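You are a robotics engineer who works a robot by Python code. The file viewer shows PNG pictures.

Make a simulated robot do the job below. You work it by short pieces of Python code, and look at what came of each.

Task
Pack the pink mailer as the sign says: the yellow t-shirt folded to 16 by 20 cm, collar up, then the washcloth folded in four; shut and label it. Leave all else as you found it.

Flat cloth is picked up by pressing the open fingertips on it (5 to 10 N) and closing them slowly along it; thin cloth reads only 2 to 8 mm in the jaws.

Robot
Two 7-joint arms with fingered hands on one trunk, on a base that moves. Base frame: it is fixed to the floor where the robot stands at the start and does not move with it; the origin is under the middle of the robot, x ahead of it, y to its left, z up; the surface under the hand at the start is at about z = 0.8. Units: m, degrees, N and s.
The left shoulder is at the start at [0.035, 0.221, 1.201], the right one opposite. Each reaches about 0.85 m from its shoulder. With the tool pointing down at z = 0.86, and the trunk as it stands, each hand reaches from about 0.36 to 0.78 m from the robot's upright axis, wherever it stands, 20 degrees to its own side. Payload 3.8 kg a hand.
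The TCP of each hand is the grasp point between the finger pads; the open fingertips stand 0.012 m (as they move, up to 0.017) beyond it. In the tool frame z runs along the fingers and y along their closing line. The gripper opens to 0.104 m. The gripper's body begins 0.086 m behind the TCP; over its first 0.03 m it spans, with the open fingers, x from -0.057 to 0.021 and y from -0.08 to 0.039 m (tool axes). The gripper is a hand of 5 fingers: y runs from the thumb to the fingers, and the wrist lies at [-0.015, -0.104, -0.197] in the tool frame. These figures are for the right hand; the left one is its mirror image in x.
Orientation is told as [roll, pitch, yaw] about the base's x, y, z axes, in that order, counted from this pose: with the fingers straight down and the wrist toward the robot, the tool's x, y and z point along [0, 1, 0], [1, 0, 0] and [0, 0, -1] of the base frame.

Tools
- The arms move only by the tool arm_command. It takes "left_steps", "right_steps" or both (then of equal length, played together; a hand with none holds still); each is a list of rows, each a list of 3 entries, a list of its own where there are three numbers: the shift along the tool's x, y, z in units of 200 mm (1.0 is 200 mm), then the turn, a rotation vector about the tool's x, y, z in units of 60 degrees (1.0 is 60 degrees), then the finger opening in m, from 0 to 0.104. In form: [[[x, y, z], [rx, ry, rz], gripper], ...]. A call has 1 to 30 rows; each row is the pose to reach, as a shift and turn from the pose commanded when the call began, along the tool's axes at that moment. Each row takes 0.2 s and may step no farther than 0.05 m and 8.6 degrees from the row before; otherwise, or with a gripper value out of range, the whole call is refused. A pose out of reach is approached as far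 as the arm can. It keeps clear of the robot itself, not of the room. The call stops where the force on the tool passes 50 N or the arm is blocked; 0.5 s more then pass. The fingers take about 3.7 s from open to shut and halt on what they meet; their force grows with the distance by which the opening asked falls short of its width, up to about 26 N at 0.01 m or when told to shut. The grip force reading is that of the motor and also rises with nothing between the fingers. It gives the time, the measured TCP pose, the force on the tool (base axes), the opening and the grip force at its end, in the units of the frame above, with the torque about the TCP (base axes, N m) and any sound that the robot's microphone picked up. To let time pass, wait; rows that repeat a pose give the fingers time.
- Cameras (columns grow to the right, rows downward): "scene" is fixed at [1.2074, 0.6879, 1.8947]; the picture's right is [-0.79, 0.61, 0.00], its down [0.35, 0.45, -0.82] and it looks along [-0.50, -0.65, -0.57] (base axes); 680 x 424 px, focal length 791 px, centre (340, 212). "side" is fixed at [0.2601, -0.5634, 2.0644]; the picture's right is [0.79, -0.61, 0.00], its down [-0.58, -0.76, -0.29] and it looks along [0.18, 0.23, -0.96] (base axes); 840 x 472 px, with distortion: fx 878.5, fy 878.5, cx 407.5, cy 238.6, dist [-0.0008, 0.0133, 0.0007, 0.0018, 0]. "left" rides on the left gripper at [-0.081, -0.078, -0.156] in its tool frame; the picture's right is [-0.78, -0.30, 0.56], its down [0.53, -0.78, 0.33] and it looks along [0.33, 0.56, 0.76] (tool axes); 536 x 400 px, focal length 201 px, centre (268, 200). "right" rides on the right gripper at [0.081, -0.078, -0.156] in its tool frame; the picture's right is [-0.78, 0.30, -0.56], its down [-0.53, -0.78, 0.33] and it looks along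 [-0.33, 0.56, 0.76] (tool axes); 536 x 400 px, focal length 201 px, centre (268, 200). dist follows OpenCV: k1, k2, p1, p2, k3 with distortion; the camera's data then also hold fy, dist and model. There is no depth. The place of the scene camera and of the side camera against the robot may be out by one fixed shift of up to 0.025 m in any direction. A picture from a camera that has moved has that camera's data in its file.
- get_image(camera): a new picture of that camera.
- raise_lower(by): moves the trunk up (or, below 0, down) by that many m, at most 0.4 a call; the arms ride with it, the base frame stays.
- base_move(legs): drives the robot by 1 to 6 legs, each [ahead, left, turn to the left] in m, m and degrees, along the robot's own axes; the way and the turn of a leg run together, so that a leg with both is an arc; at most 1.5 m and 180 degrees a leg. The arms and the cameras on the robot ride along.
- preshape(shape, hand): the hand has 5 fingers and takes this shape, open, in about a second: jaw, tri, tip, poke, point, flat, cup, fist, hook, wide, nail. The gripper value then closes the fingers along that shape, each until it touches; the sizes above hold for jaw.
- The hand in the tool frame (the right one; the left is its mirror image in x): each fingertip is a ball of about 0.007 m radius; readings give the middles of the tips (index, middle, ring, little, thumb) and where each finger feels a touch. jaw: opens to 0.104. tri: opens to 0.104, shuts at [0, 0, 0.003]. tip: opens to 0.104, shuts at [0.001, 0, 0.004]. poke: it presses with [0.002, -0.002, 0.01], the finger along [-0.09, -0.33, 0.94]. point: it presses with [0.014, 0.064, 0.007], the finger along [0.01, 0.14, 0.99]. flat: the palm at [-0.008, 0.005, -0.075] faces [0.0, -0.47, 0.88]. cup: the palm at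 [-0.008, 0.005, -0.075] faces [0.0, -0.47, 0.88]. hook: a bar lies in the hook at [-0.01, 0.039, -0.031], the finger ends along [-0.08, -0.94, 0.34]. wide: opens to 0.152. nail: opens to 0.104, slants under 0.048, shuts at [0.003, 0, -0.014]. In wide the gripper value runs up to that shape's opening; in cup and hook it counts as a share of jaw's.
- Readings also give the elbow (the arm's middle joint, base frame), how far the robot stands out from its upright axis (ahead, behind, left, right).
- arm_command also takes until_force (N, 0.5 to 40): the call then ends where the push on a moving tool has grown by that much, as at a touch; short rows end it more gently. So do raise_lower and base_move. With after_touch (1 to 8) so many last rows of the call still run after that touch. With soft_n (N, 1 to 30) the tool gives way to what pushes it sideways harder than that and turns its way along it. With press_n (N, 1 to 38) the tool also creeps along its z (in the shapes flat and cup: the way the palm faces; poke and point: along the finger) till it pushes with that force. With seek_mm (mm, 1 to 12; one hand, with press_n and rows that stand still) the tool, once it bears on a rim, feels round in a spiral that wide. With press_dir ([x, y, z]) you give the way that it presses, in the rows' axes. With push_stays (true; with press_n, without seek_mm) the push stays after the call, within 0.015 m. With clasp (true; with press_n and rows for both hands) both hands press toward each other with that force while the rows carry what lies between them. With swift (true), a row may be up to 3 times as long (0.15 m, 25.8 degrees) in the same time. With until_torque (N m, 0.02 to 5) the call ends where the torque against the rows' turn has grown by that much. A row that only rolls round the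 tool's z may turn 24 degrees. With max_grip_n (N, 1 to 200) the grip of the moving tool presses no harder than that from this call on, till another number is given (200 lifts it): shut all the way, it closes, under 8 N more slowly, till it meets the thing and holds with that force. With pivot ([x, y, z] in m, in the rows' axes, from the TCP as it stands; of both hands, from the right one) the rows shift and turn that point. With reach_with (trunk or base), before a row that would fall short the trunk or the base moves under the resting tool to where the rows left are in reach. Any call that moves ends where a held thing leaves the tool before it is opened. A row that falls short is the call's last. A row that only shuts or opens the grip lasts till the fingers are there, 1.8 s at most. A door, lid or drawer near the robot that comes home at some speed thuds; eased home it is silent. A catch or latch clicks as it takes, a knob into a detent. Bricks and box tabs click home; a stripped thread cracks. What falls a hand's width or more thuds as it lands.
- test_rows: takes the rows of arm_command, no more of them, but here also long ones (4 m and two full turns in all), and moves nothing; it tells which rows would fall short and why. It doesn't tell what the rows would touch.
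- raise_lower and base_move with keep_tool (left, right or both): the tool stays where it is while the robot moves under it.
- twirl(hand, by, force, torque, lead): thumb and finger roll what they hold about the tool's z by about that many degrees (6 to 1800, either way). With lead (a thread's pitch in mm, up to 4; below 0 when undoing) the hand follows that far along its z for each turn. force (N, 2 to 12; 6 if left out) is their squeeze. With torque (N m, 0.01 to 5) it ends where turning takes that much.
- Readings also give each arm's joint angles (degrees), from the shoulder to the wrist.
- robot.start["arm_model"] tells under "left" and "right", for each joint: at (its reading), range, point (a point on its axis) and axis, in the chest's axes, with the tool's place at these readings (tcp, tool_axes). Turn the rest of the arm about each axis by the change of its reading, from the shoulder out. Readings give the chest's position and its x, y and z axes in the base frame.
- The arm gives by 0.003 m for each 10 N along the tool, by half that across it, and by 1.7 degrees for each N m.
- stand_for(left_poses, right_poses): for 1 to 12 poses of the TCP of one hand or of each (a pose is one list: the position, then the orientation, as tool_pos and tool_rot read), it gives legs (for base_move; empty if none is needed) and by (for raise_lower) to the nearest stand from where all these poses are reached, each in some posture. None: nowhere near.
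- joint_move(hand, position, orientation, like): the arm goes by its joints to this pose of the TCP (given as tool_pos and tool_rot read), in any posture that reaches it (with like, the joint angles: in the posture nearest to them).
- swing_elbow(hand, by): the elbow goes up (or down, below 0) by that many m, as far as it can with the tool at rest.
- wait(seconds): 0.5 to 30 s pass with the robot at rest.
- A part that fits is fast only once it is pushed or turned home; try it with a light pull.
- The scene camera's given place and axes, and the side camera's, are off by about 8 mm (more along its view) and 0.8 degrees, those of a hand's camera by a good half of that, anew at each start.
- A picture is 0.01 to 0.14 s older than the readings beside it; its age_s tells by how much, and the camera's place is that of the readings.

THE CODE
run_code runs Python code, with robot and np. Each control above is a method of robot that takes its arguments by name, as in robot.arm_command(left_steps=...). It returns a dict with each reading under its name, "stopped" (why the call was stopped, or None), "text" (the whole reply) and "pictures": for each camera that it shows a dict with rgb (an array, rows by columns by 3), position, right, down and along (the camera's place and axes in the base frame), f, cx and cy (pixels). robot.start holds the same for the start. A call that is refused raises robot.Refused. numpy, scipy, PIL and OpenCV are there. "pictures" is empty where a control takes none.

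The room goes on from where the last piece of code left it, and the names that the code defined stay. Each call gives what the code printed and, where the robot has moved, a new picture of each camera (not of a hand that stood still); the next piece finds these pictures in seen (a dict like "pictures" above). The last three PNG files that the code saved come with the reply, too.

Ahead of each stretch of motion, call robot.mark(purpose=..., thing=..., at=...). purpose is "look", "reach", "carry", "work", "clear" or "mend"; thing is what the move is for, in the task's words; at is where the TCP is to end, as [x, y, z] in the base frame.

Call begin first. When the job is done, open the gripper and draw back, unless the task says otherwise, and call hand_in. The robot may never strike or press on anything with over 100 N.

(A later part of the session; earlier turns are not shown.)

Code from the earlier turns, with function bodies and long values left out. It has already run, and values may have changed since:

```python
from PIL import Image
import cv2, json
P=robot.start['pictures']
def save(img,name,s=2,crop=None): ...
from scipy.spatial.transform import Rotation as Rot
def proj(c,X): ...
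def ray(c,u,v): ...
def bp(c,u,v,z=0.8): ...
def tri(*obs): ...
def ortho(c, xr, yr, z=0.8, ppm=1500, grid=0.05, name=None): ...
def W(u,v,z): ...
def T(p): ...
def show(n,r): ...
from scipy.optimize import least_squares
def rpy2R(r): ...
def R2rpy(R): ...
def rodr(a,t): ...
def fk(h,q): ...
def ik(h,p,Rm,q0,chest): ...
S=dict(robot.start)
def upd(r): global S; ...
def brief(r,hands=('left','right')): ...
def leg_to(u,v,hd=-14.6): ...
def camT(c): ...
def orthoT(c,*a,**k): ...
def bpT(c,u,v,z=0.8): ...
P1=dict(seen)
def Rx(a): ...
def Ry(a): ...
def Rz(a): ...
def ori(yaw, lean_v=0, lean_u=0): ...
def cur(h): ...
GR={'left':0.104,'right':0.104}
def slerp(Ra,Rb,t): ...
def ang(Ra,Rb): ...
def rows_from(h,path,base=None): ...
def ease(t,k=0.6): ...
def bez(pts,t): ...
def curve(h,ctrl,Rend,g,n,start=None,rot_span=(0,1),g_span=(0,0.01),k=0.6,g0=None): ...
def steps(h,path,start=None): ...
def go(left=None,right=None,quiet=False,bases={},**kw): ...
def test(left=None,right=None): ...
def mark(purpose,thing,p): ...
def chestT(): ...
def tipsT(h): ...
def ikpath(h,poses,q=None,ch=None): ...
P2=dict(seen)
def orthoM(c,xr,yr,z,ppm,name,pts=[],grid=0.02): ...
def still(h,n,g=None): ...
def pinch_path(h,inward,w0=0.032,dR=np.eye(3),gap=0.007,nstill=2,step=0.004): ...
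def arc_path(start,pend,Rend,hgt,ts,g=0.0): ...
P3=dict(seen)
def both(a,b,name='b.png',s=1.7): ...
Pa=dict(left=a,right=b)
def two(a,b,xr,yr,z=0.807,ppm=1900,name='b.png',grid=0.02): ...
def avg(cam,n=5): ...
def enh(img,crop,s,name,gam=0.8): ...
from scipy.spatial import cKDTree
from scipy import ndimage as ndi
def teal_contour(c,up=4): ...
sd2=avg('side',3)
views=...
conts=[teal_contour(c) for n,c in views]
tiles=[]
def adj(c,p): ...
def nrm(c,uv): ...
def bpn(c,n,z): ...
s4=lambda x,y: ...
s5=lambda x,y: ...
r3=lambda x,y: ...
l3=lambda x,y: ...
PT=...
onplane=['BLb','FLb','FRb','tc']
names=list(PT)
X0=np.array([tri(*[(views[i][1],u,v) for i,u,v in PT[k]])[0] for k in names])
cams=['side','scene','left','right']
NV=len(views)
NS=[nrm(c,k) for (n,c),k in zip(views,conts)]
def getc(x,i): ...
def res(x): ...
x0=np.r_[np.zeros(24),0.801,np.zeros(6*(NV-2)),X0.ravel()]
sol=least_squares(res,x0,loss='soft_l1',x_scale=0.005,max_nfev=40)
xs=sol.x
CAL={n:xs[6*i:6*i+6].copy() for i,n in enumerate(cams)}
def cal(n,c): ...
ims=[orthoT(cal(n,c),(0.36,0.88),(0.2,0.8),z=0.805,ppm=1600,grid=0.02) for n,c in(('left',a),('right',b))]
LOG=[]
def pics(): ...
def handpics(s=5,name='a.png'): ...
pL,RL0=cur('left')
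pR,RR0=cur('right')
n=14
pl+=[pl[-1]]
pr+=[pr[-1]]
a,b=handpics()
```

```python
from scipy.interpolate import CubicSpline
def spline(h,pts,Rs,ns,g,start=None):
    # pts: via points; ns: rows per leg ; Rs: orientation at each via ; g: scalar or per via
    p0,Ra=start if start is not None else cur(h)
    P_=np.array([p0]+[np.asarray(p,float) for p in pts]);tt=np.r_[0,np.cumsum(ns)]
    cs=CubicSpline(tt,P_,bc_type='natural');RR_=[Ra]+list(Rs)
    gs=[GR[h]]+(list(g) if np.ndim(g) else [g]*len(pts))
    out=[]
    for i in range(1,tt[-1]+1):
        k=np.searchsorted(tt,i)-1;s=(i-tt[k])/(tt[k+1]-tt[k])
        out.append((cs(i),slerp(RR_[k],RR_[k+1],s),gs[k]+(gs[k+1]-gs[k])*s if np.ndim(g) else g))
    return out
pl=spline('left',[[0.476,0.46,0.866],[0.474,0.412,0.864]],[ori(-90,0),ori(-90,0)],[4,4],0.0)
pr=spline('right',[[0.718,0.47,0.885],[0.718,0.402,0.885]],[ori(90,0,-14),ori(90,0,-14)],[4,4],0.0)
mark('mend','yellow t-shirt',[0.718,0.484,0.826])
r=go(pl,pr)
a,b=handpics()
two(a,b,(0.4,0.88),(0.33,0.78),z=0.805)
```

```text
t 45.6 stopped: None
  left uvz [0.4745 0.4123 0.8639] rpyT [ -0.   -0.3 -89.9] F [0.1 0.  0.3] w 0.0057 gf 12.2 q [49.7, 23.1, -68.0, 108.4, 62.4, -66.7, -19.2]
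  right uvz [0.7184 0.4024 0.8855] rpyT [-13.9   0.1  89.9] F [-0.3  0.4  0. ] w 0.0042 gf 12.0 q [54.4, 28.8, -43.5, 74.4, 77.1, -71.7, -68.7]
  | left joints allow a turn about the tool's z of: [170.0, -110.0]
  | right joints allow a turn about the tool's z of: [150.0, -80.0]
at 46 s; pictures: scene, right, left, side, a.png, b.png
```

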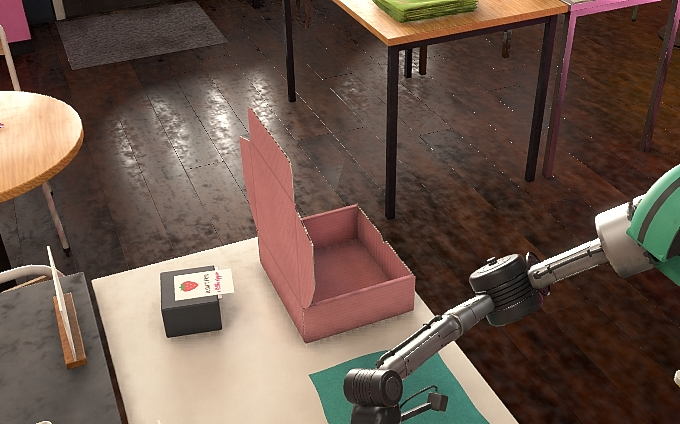

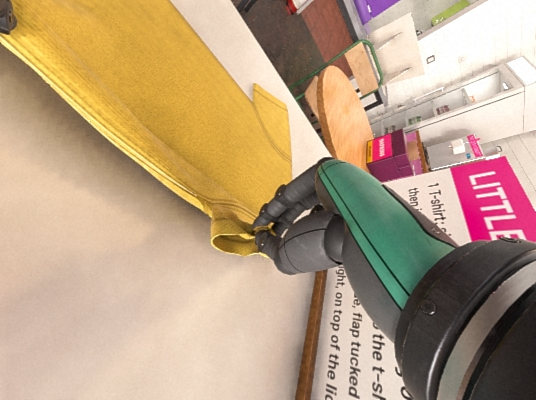

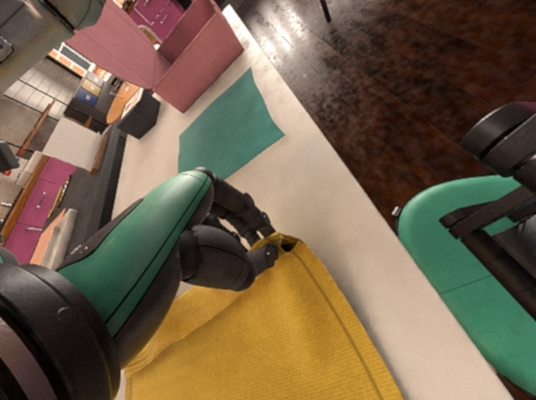

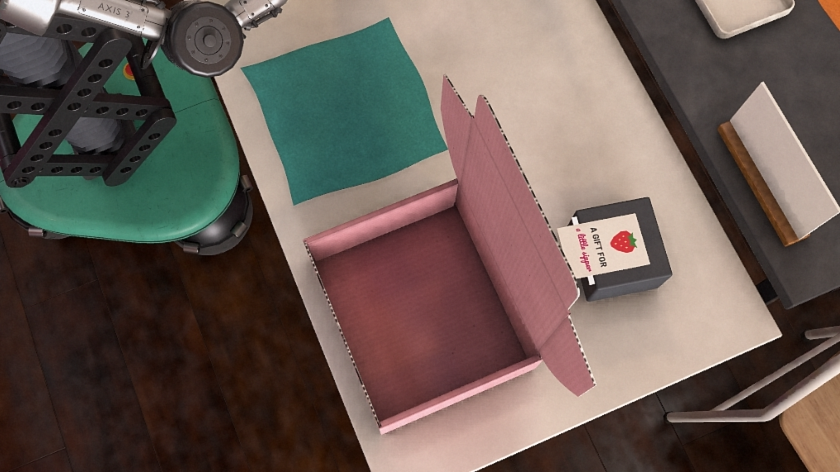

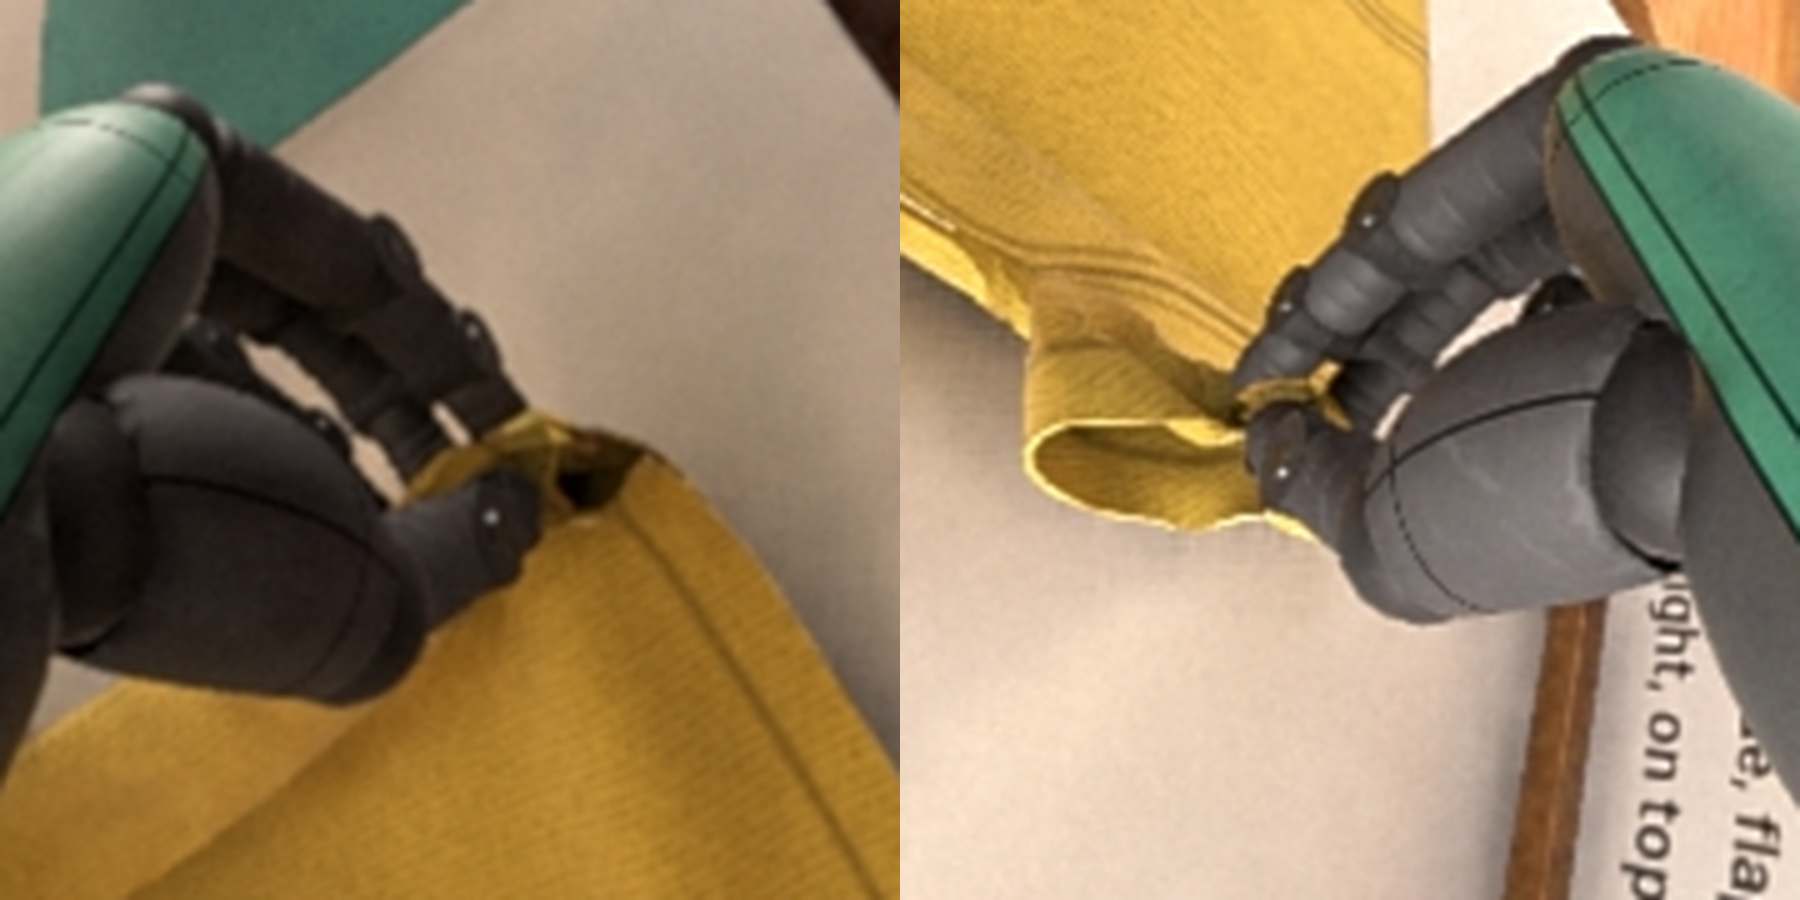

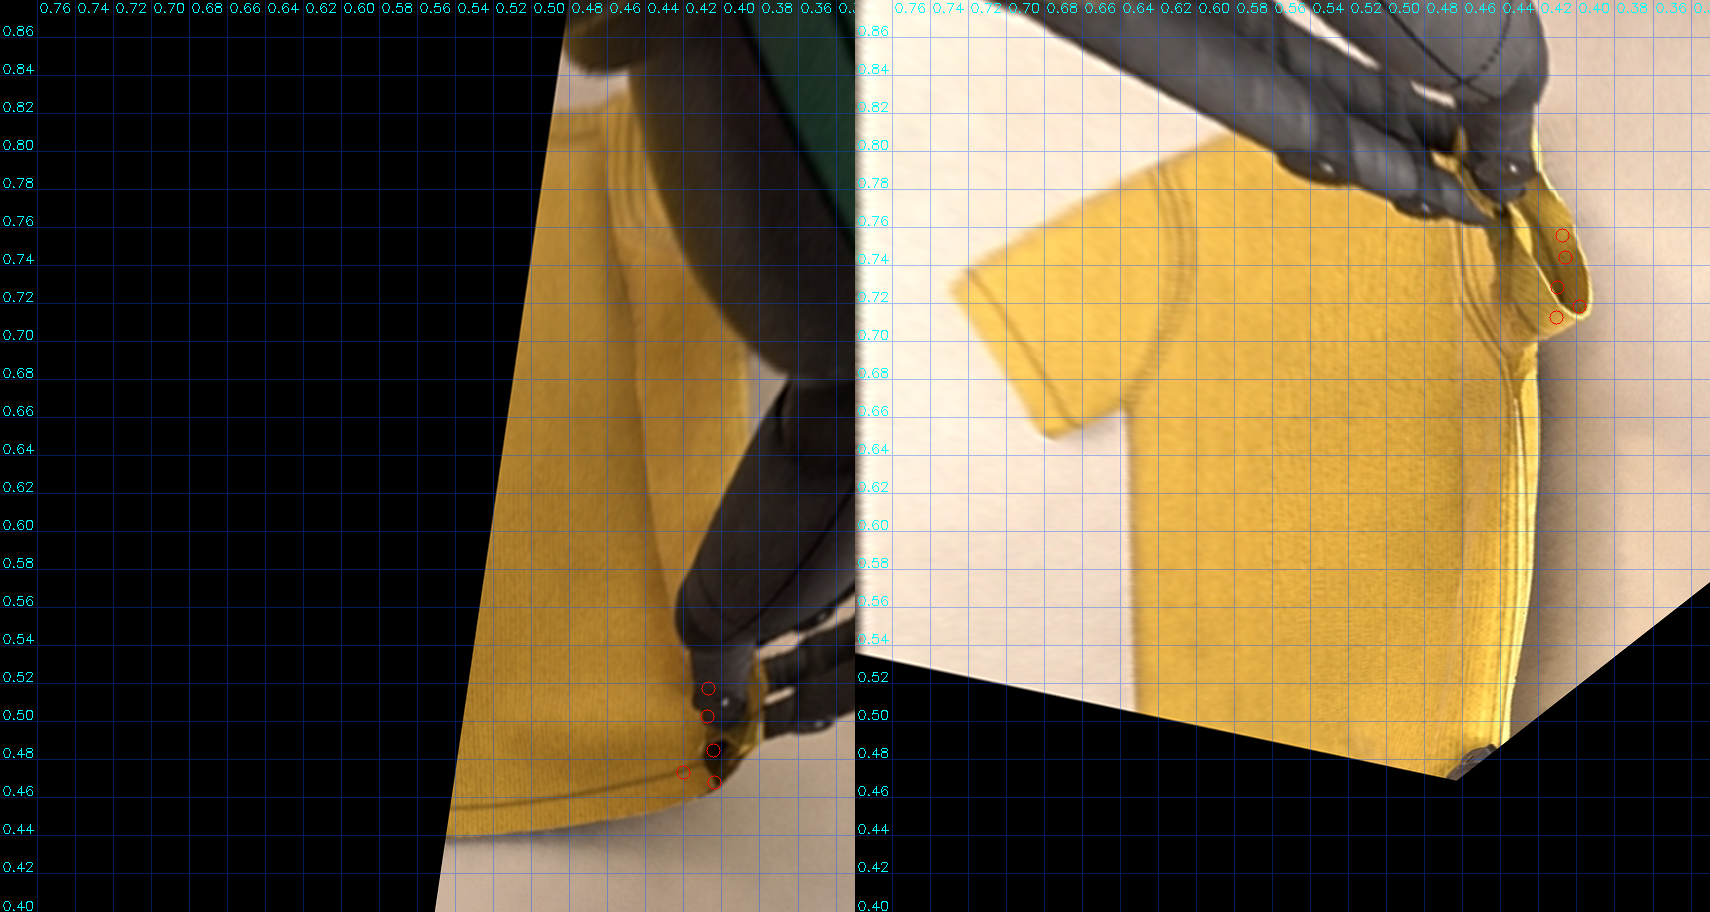

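```python
pl=spline('left',[[0.468,0.43,0.848],[0.464,0.45,0.826]],[ori(-90,15),ori(-90,30)],[3,4],0.0)
pr=spline('right',[[0.714,0.45,0.868],[0.71,0.497,0.828]],[ori(90,12,-14),ori(90,28,-14)],[3,4],0.0)
mark('mend','yellow t-shirt',pr[-1][0])
r=go(pl,pr)
a,b=handpics()
two(a,b,(0.4,0.88),(0.33,0.78),z=0.805)
```

```text
t 47.8 stopped: None
  left uvz [0.4634 0.4499 0.8268] rpyT [ -0.1 -30.  -90.1] F [ 0.1 -0.2  0.5] w 0.0053 gf 12.2 q [28.1, 38.8, -57.4, 107.5, 96.6, -40.5, -65.1]
  right uvz [0.71   0.4968 0.8286] rpyT [-14.2  28.3  90.1] F [-0.   0.4  0.2] w 0.0042 gf 11.9 q [64.4, 6.5, -63.7, 58.3, 51.5, -76.2, -52.6]
  | left joints allow a turn about the tool's z of: [170.0, -100.0]
  | right joints allow a turn about the tool's z of: [140.0, -30.0]
at 48 s; pictures: scene, right, left, side, a.png, b.png
```

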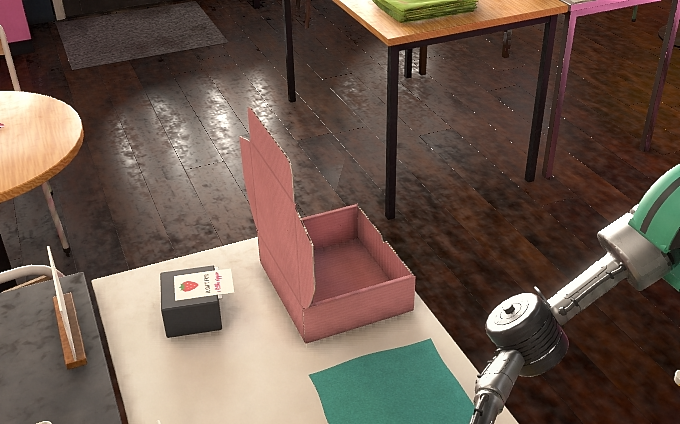

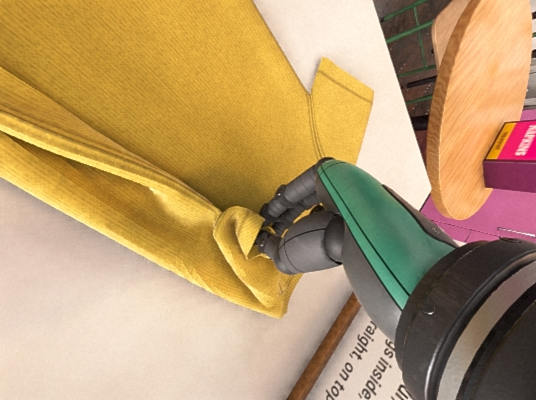

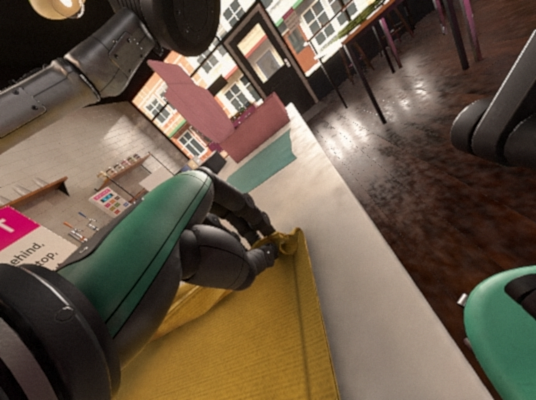

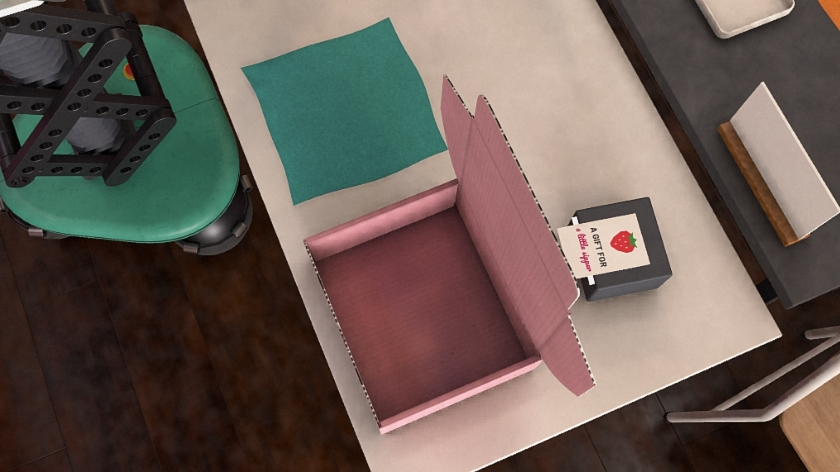

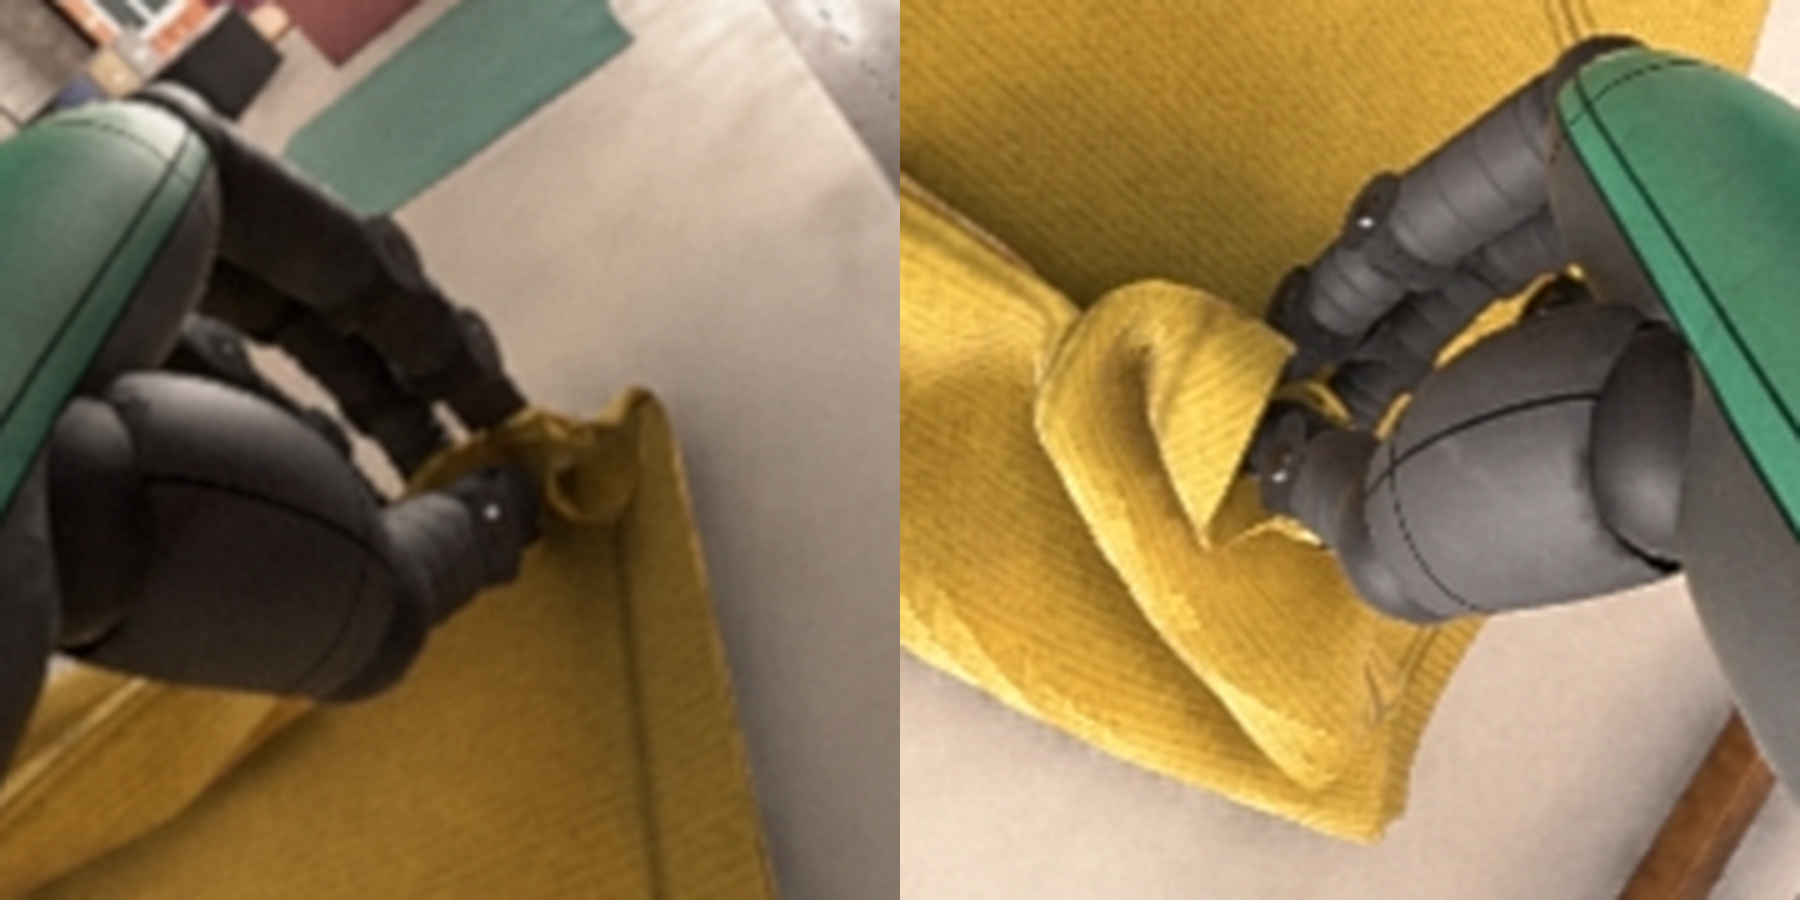

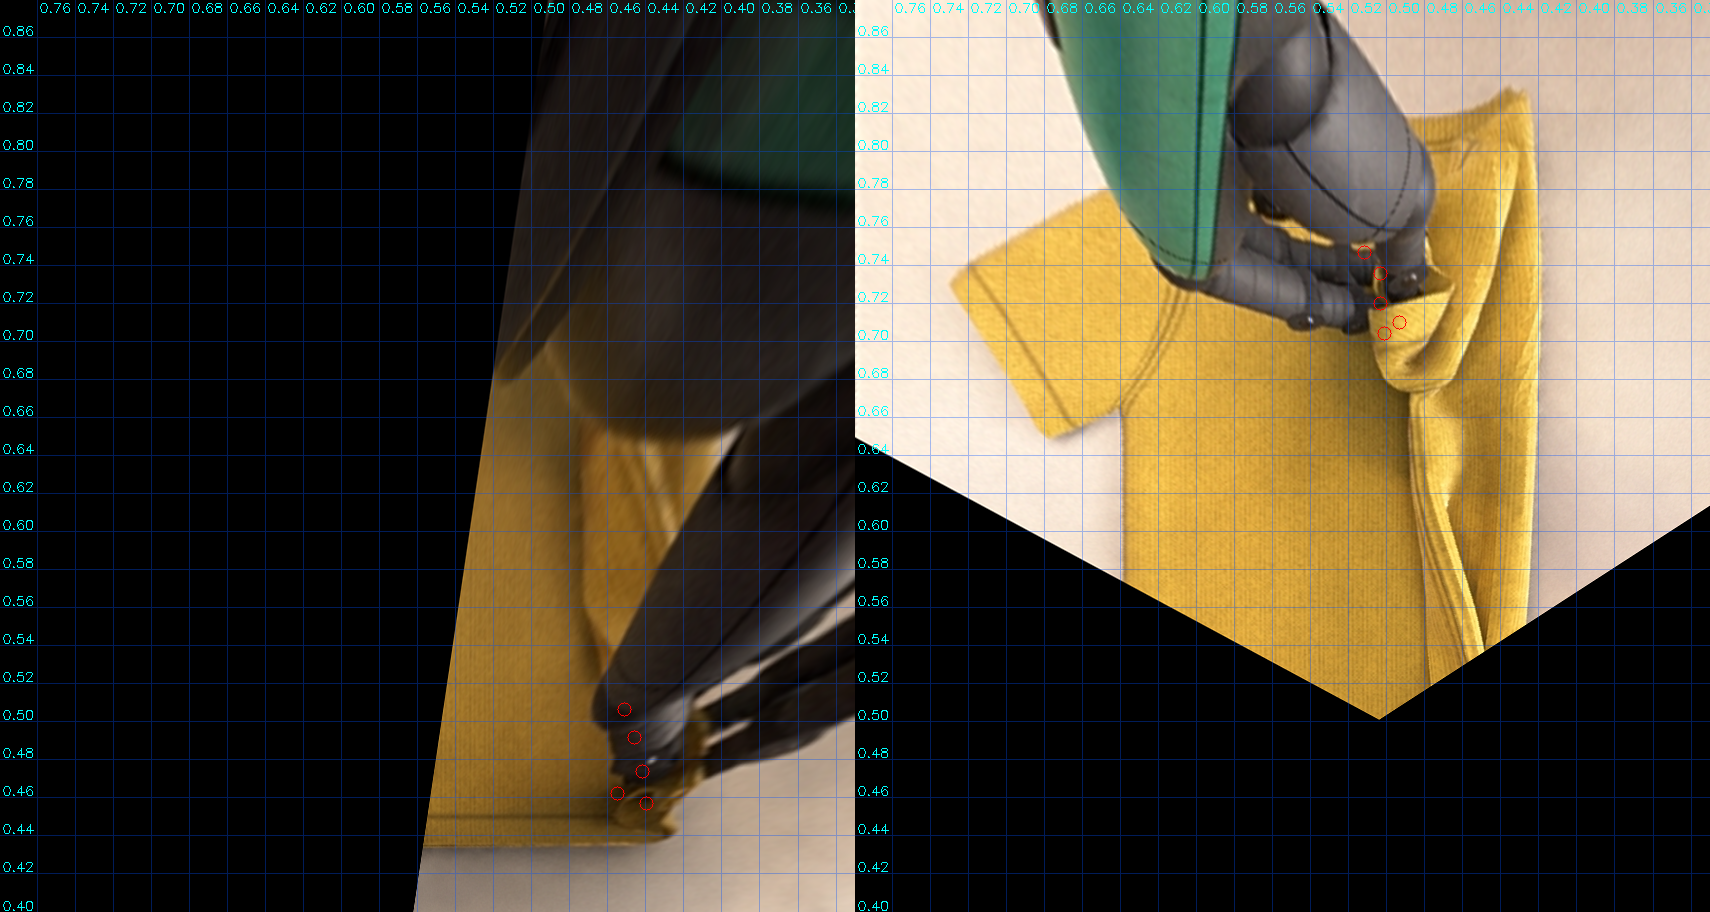

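```python
pl=spline('left',[[0.458,0.472,0.832],[0.455,0.494,0.828]],[ori(-90,35),ori(-90,38)],[3,3],0.0)
pr=spline('right',[[0.712,0.525,0.836],[0.713,0.552,0.829]],[ori(90,30,-16),ori(90,32,-18)],[3,3],0.0)
mark('work','yellow t-shirt',pr[-1][0])
r=go(pl,pr)
a,b=handpics()
two(a,b,(0.4,0.88),(0.33,0.78),z=0.805)
```

```text
t 49.5 stopped: None
  left uvz [0.4553 0.4942 0.8276] rpyT [  0.2 -37.9 -90.2] F [0.3 0.2 0.5] w 0.0053 gf 11.4 q [17.4, 43.4, -47.3, 106.9, 114.0, -44.7, -85.2]
  right uvz [0.7132 0.5523 0.8295] rpyT [-18.2  31.8  89.6] F [-0.5  0.4  0.2] w 0.0042 gf 12.2 q [69.5, -3.5, -72.5, 48.0, 51.7, -71.9, -49.3]
  | left joints allow a turn about the tool's z of: [160.0, -30.0]
  | right joints allow a turn about the tool's z of: [120.0, -10.0]
at 50 s; pictures: scene, right, left, side, a.png, b.png
```

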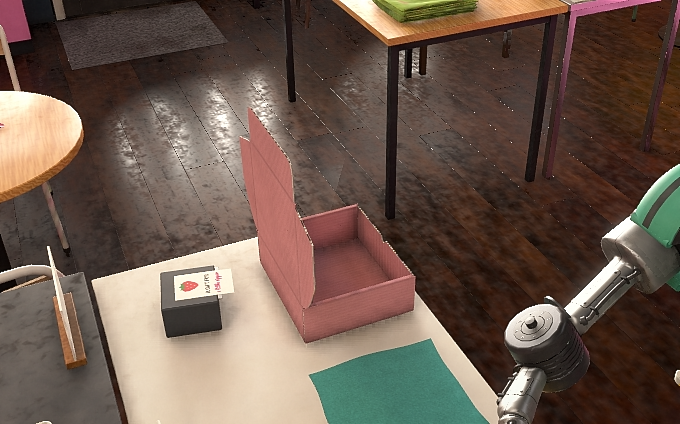

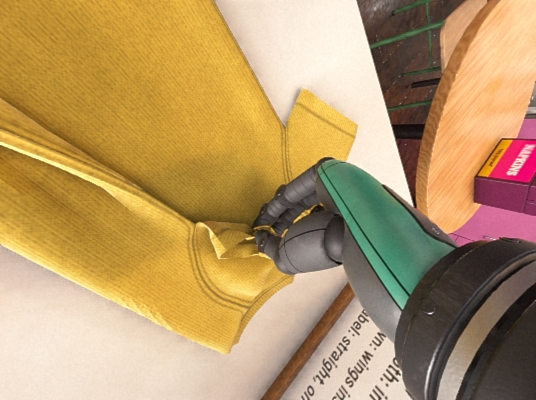

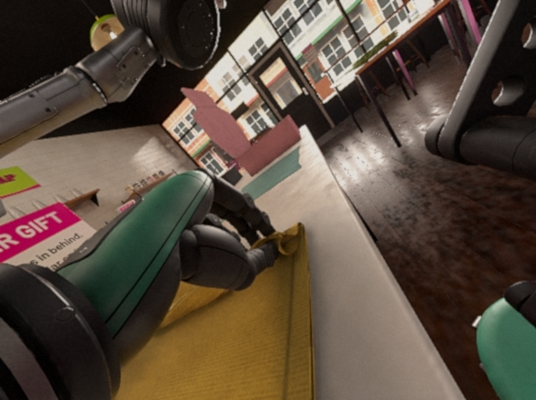

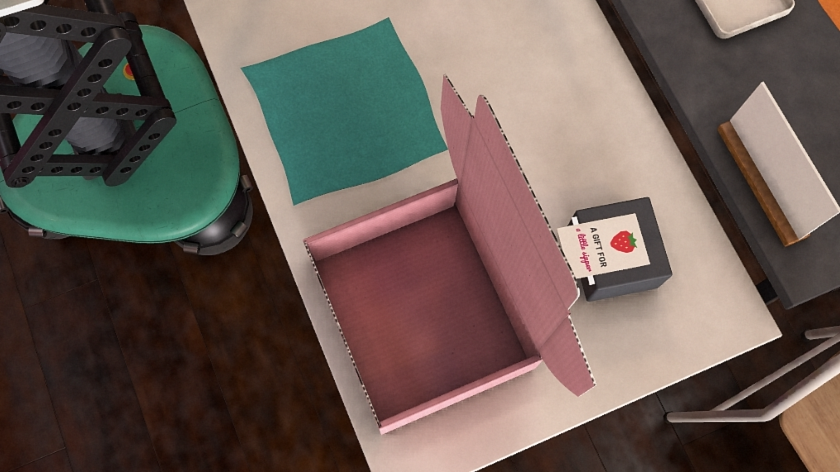

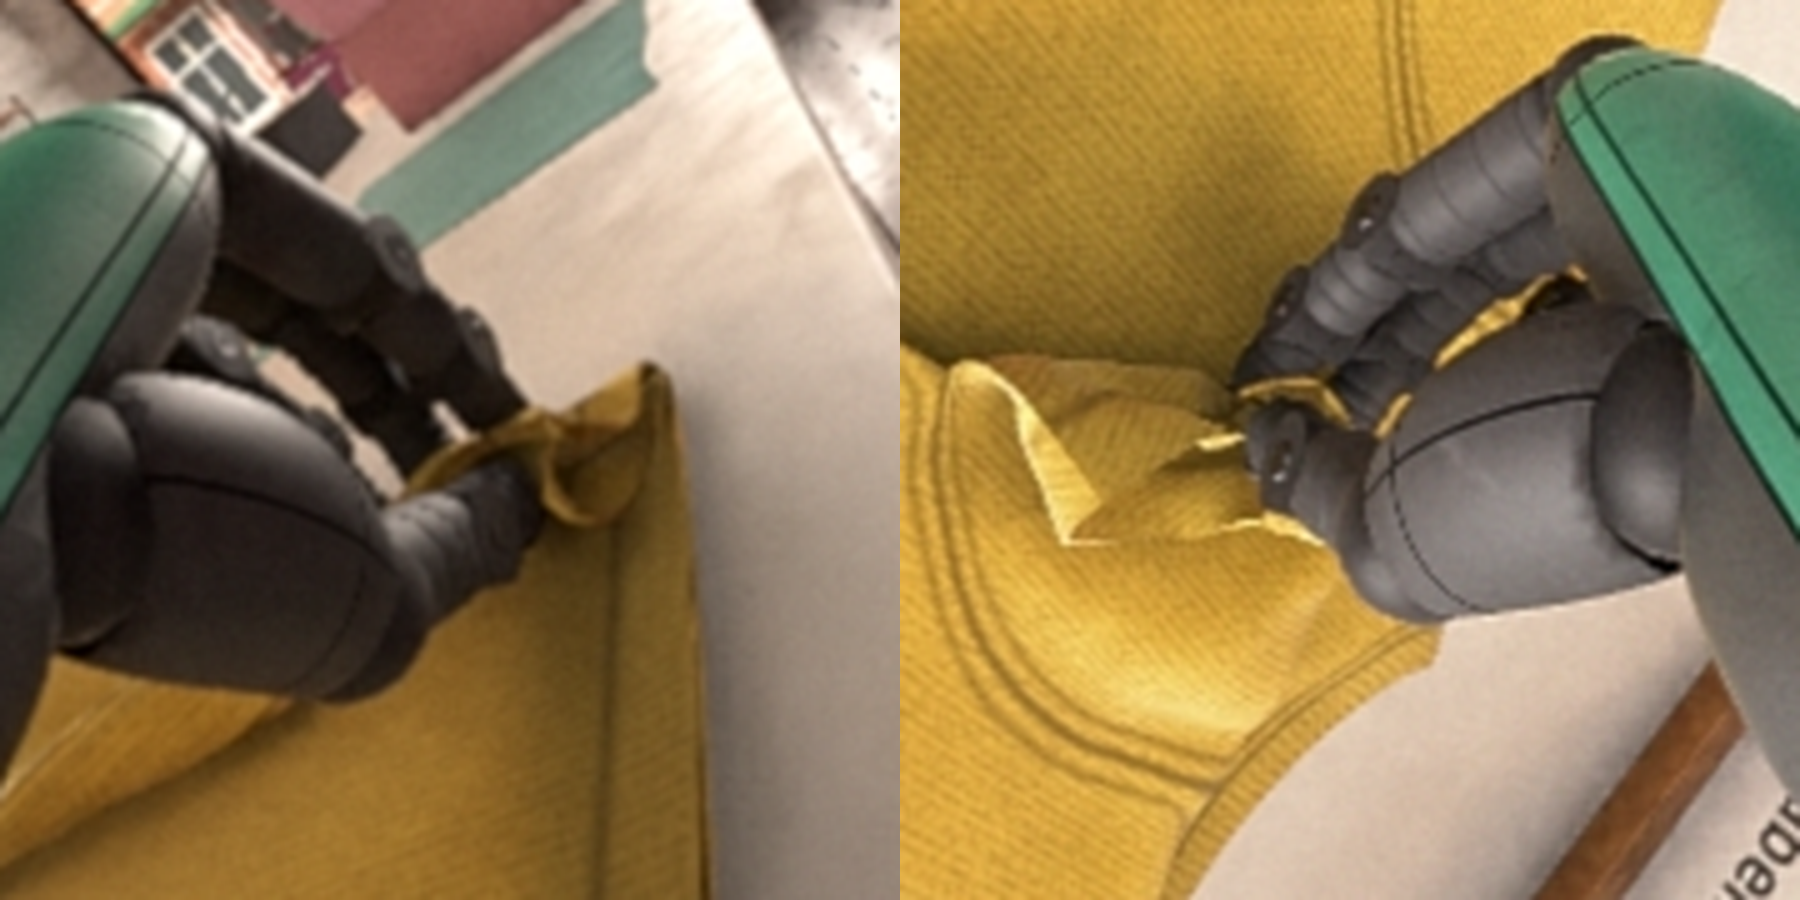

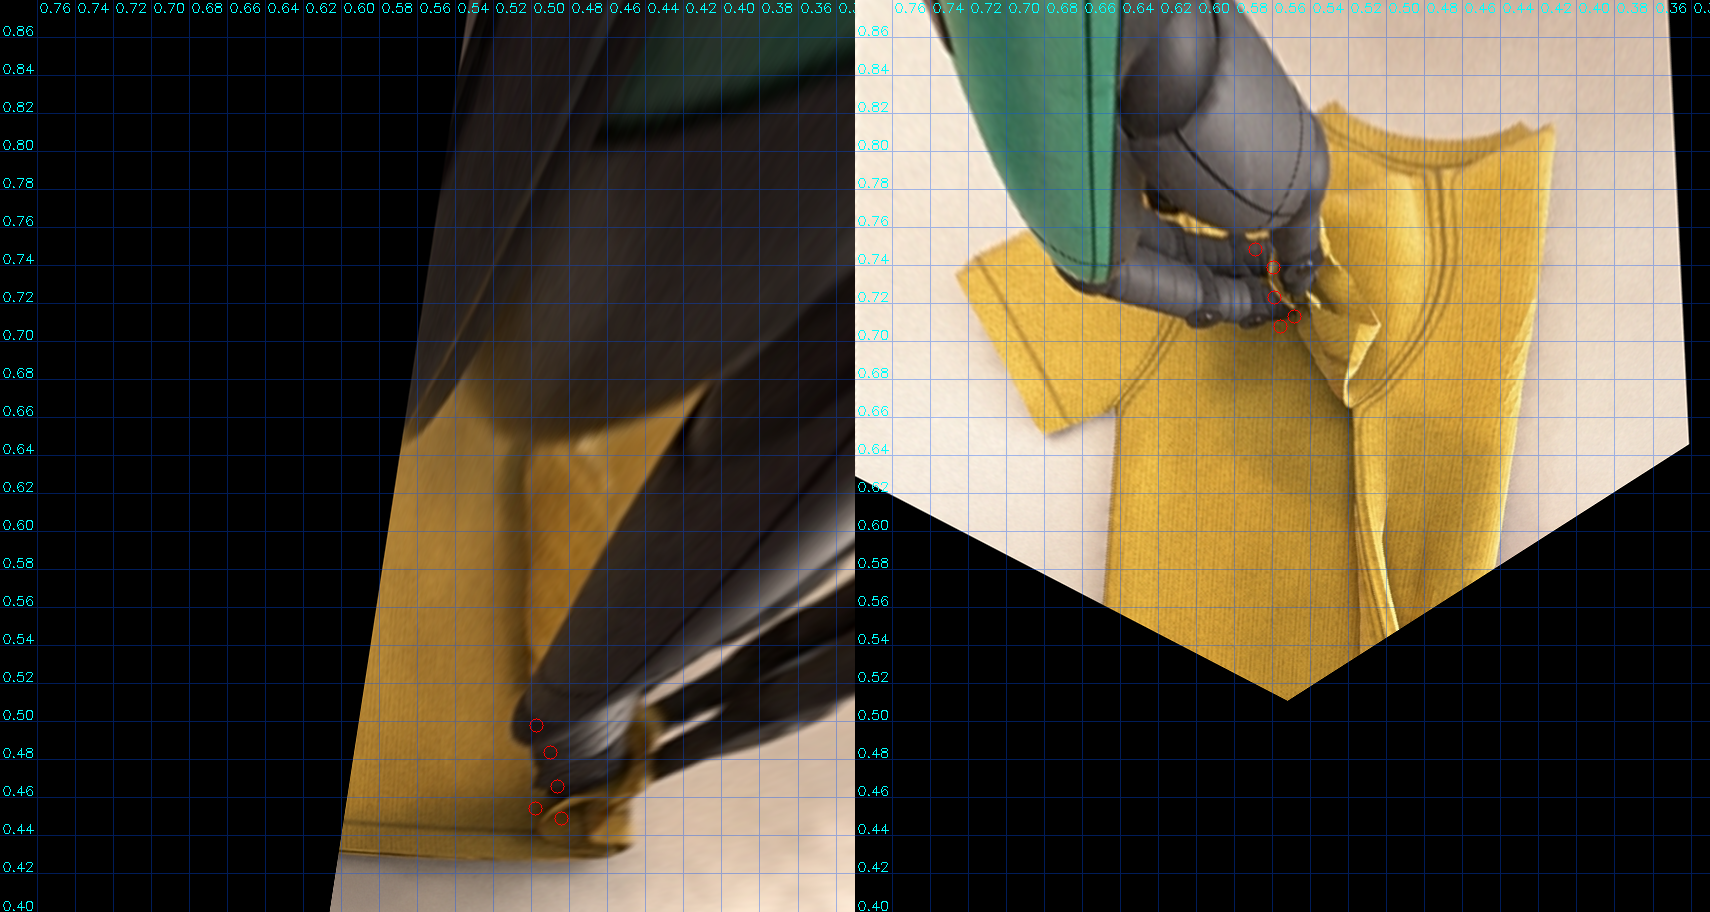

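```python
pl=spline('left',[[0.455,0.497,0.8305],[0.455,0.512,0.831],[0.456,0.54,0.828],[0.48,0.60,0.865],[0.56,0.70,0.92]],
  [ori(-90,35),ori(-90,24),ori(-90,8),ori(-90,0),ori(-90,0,-3)],[2,2,2,3,4],[0.013,0.02,0.02,0.026,0.03])
pr=spline('right',[[0.713,0.553,0.832],[0.713,0.553,0.84],[0.71,0.548,0.865],[0.66,0.52,0.91],[0.56,0.48,0.93]],
  [ori(90,30,-18),ori(90,24,-18),ori(90,15,-16),ori(90,4,-10),ori(90,0,-4)],[2,2,2,3,4],[0.014,0.024,0.03,0.04,0.05])
print(steps('left',pl),steps('right',pr))
mark('clear','yellow t-shirt',pr[-1][0])
r=go(pl,pr)
a,b=pics()
two(a,b,(0.38,0.88),(0.33,0.8),z=0.805)
both(a,b,'a.png')
```

```text
(np.float64(0.0369), np.float64(8.0)) (np.float64(0.0279), np.float64(4.6))
t 52.7 stopped: None
  left uvz [0.5593 0.6998 0.9205] rpyT [  3.   0. -90.] F [ 0.2 -0.3  0.3] w 0.0312 gf 0.1 q [48.3, 61.5, -48.0, 107.1, 99.4, -71.5, -58.4]
  right uvz [0.5598 0.4795 0.9299] rpyT [-4.   0.2 90.3] F [0.  0.3 0.1] w 0.049 gf 0.0 q [53.7, 38.9, -54.1, 108.8, 79.5, -72.6, -35.2]
  | left joints allow a turn about the tool's z of: [140.0, -190.0]
  | right joints allow a turn about the tool's z of: [110.0, -160.0]
at 53 s; pictures: scene, right, left, side, b.png, a.png
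```

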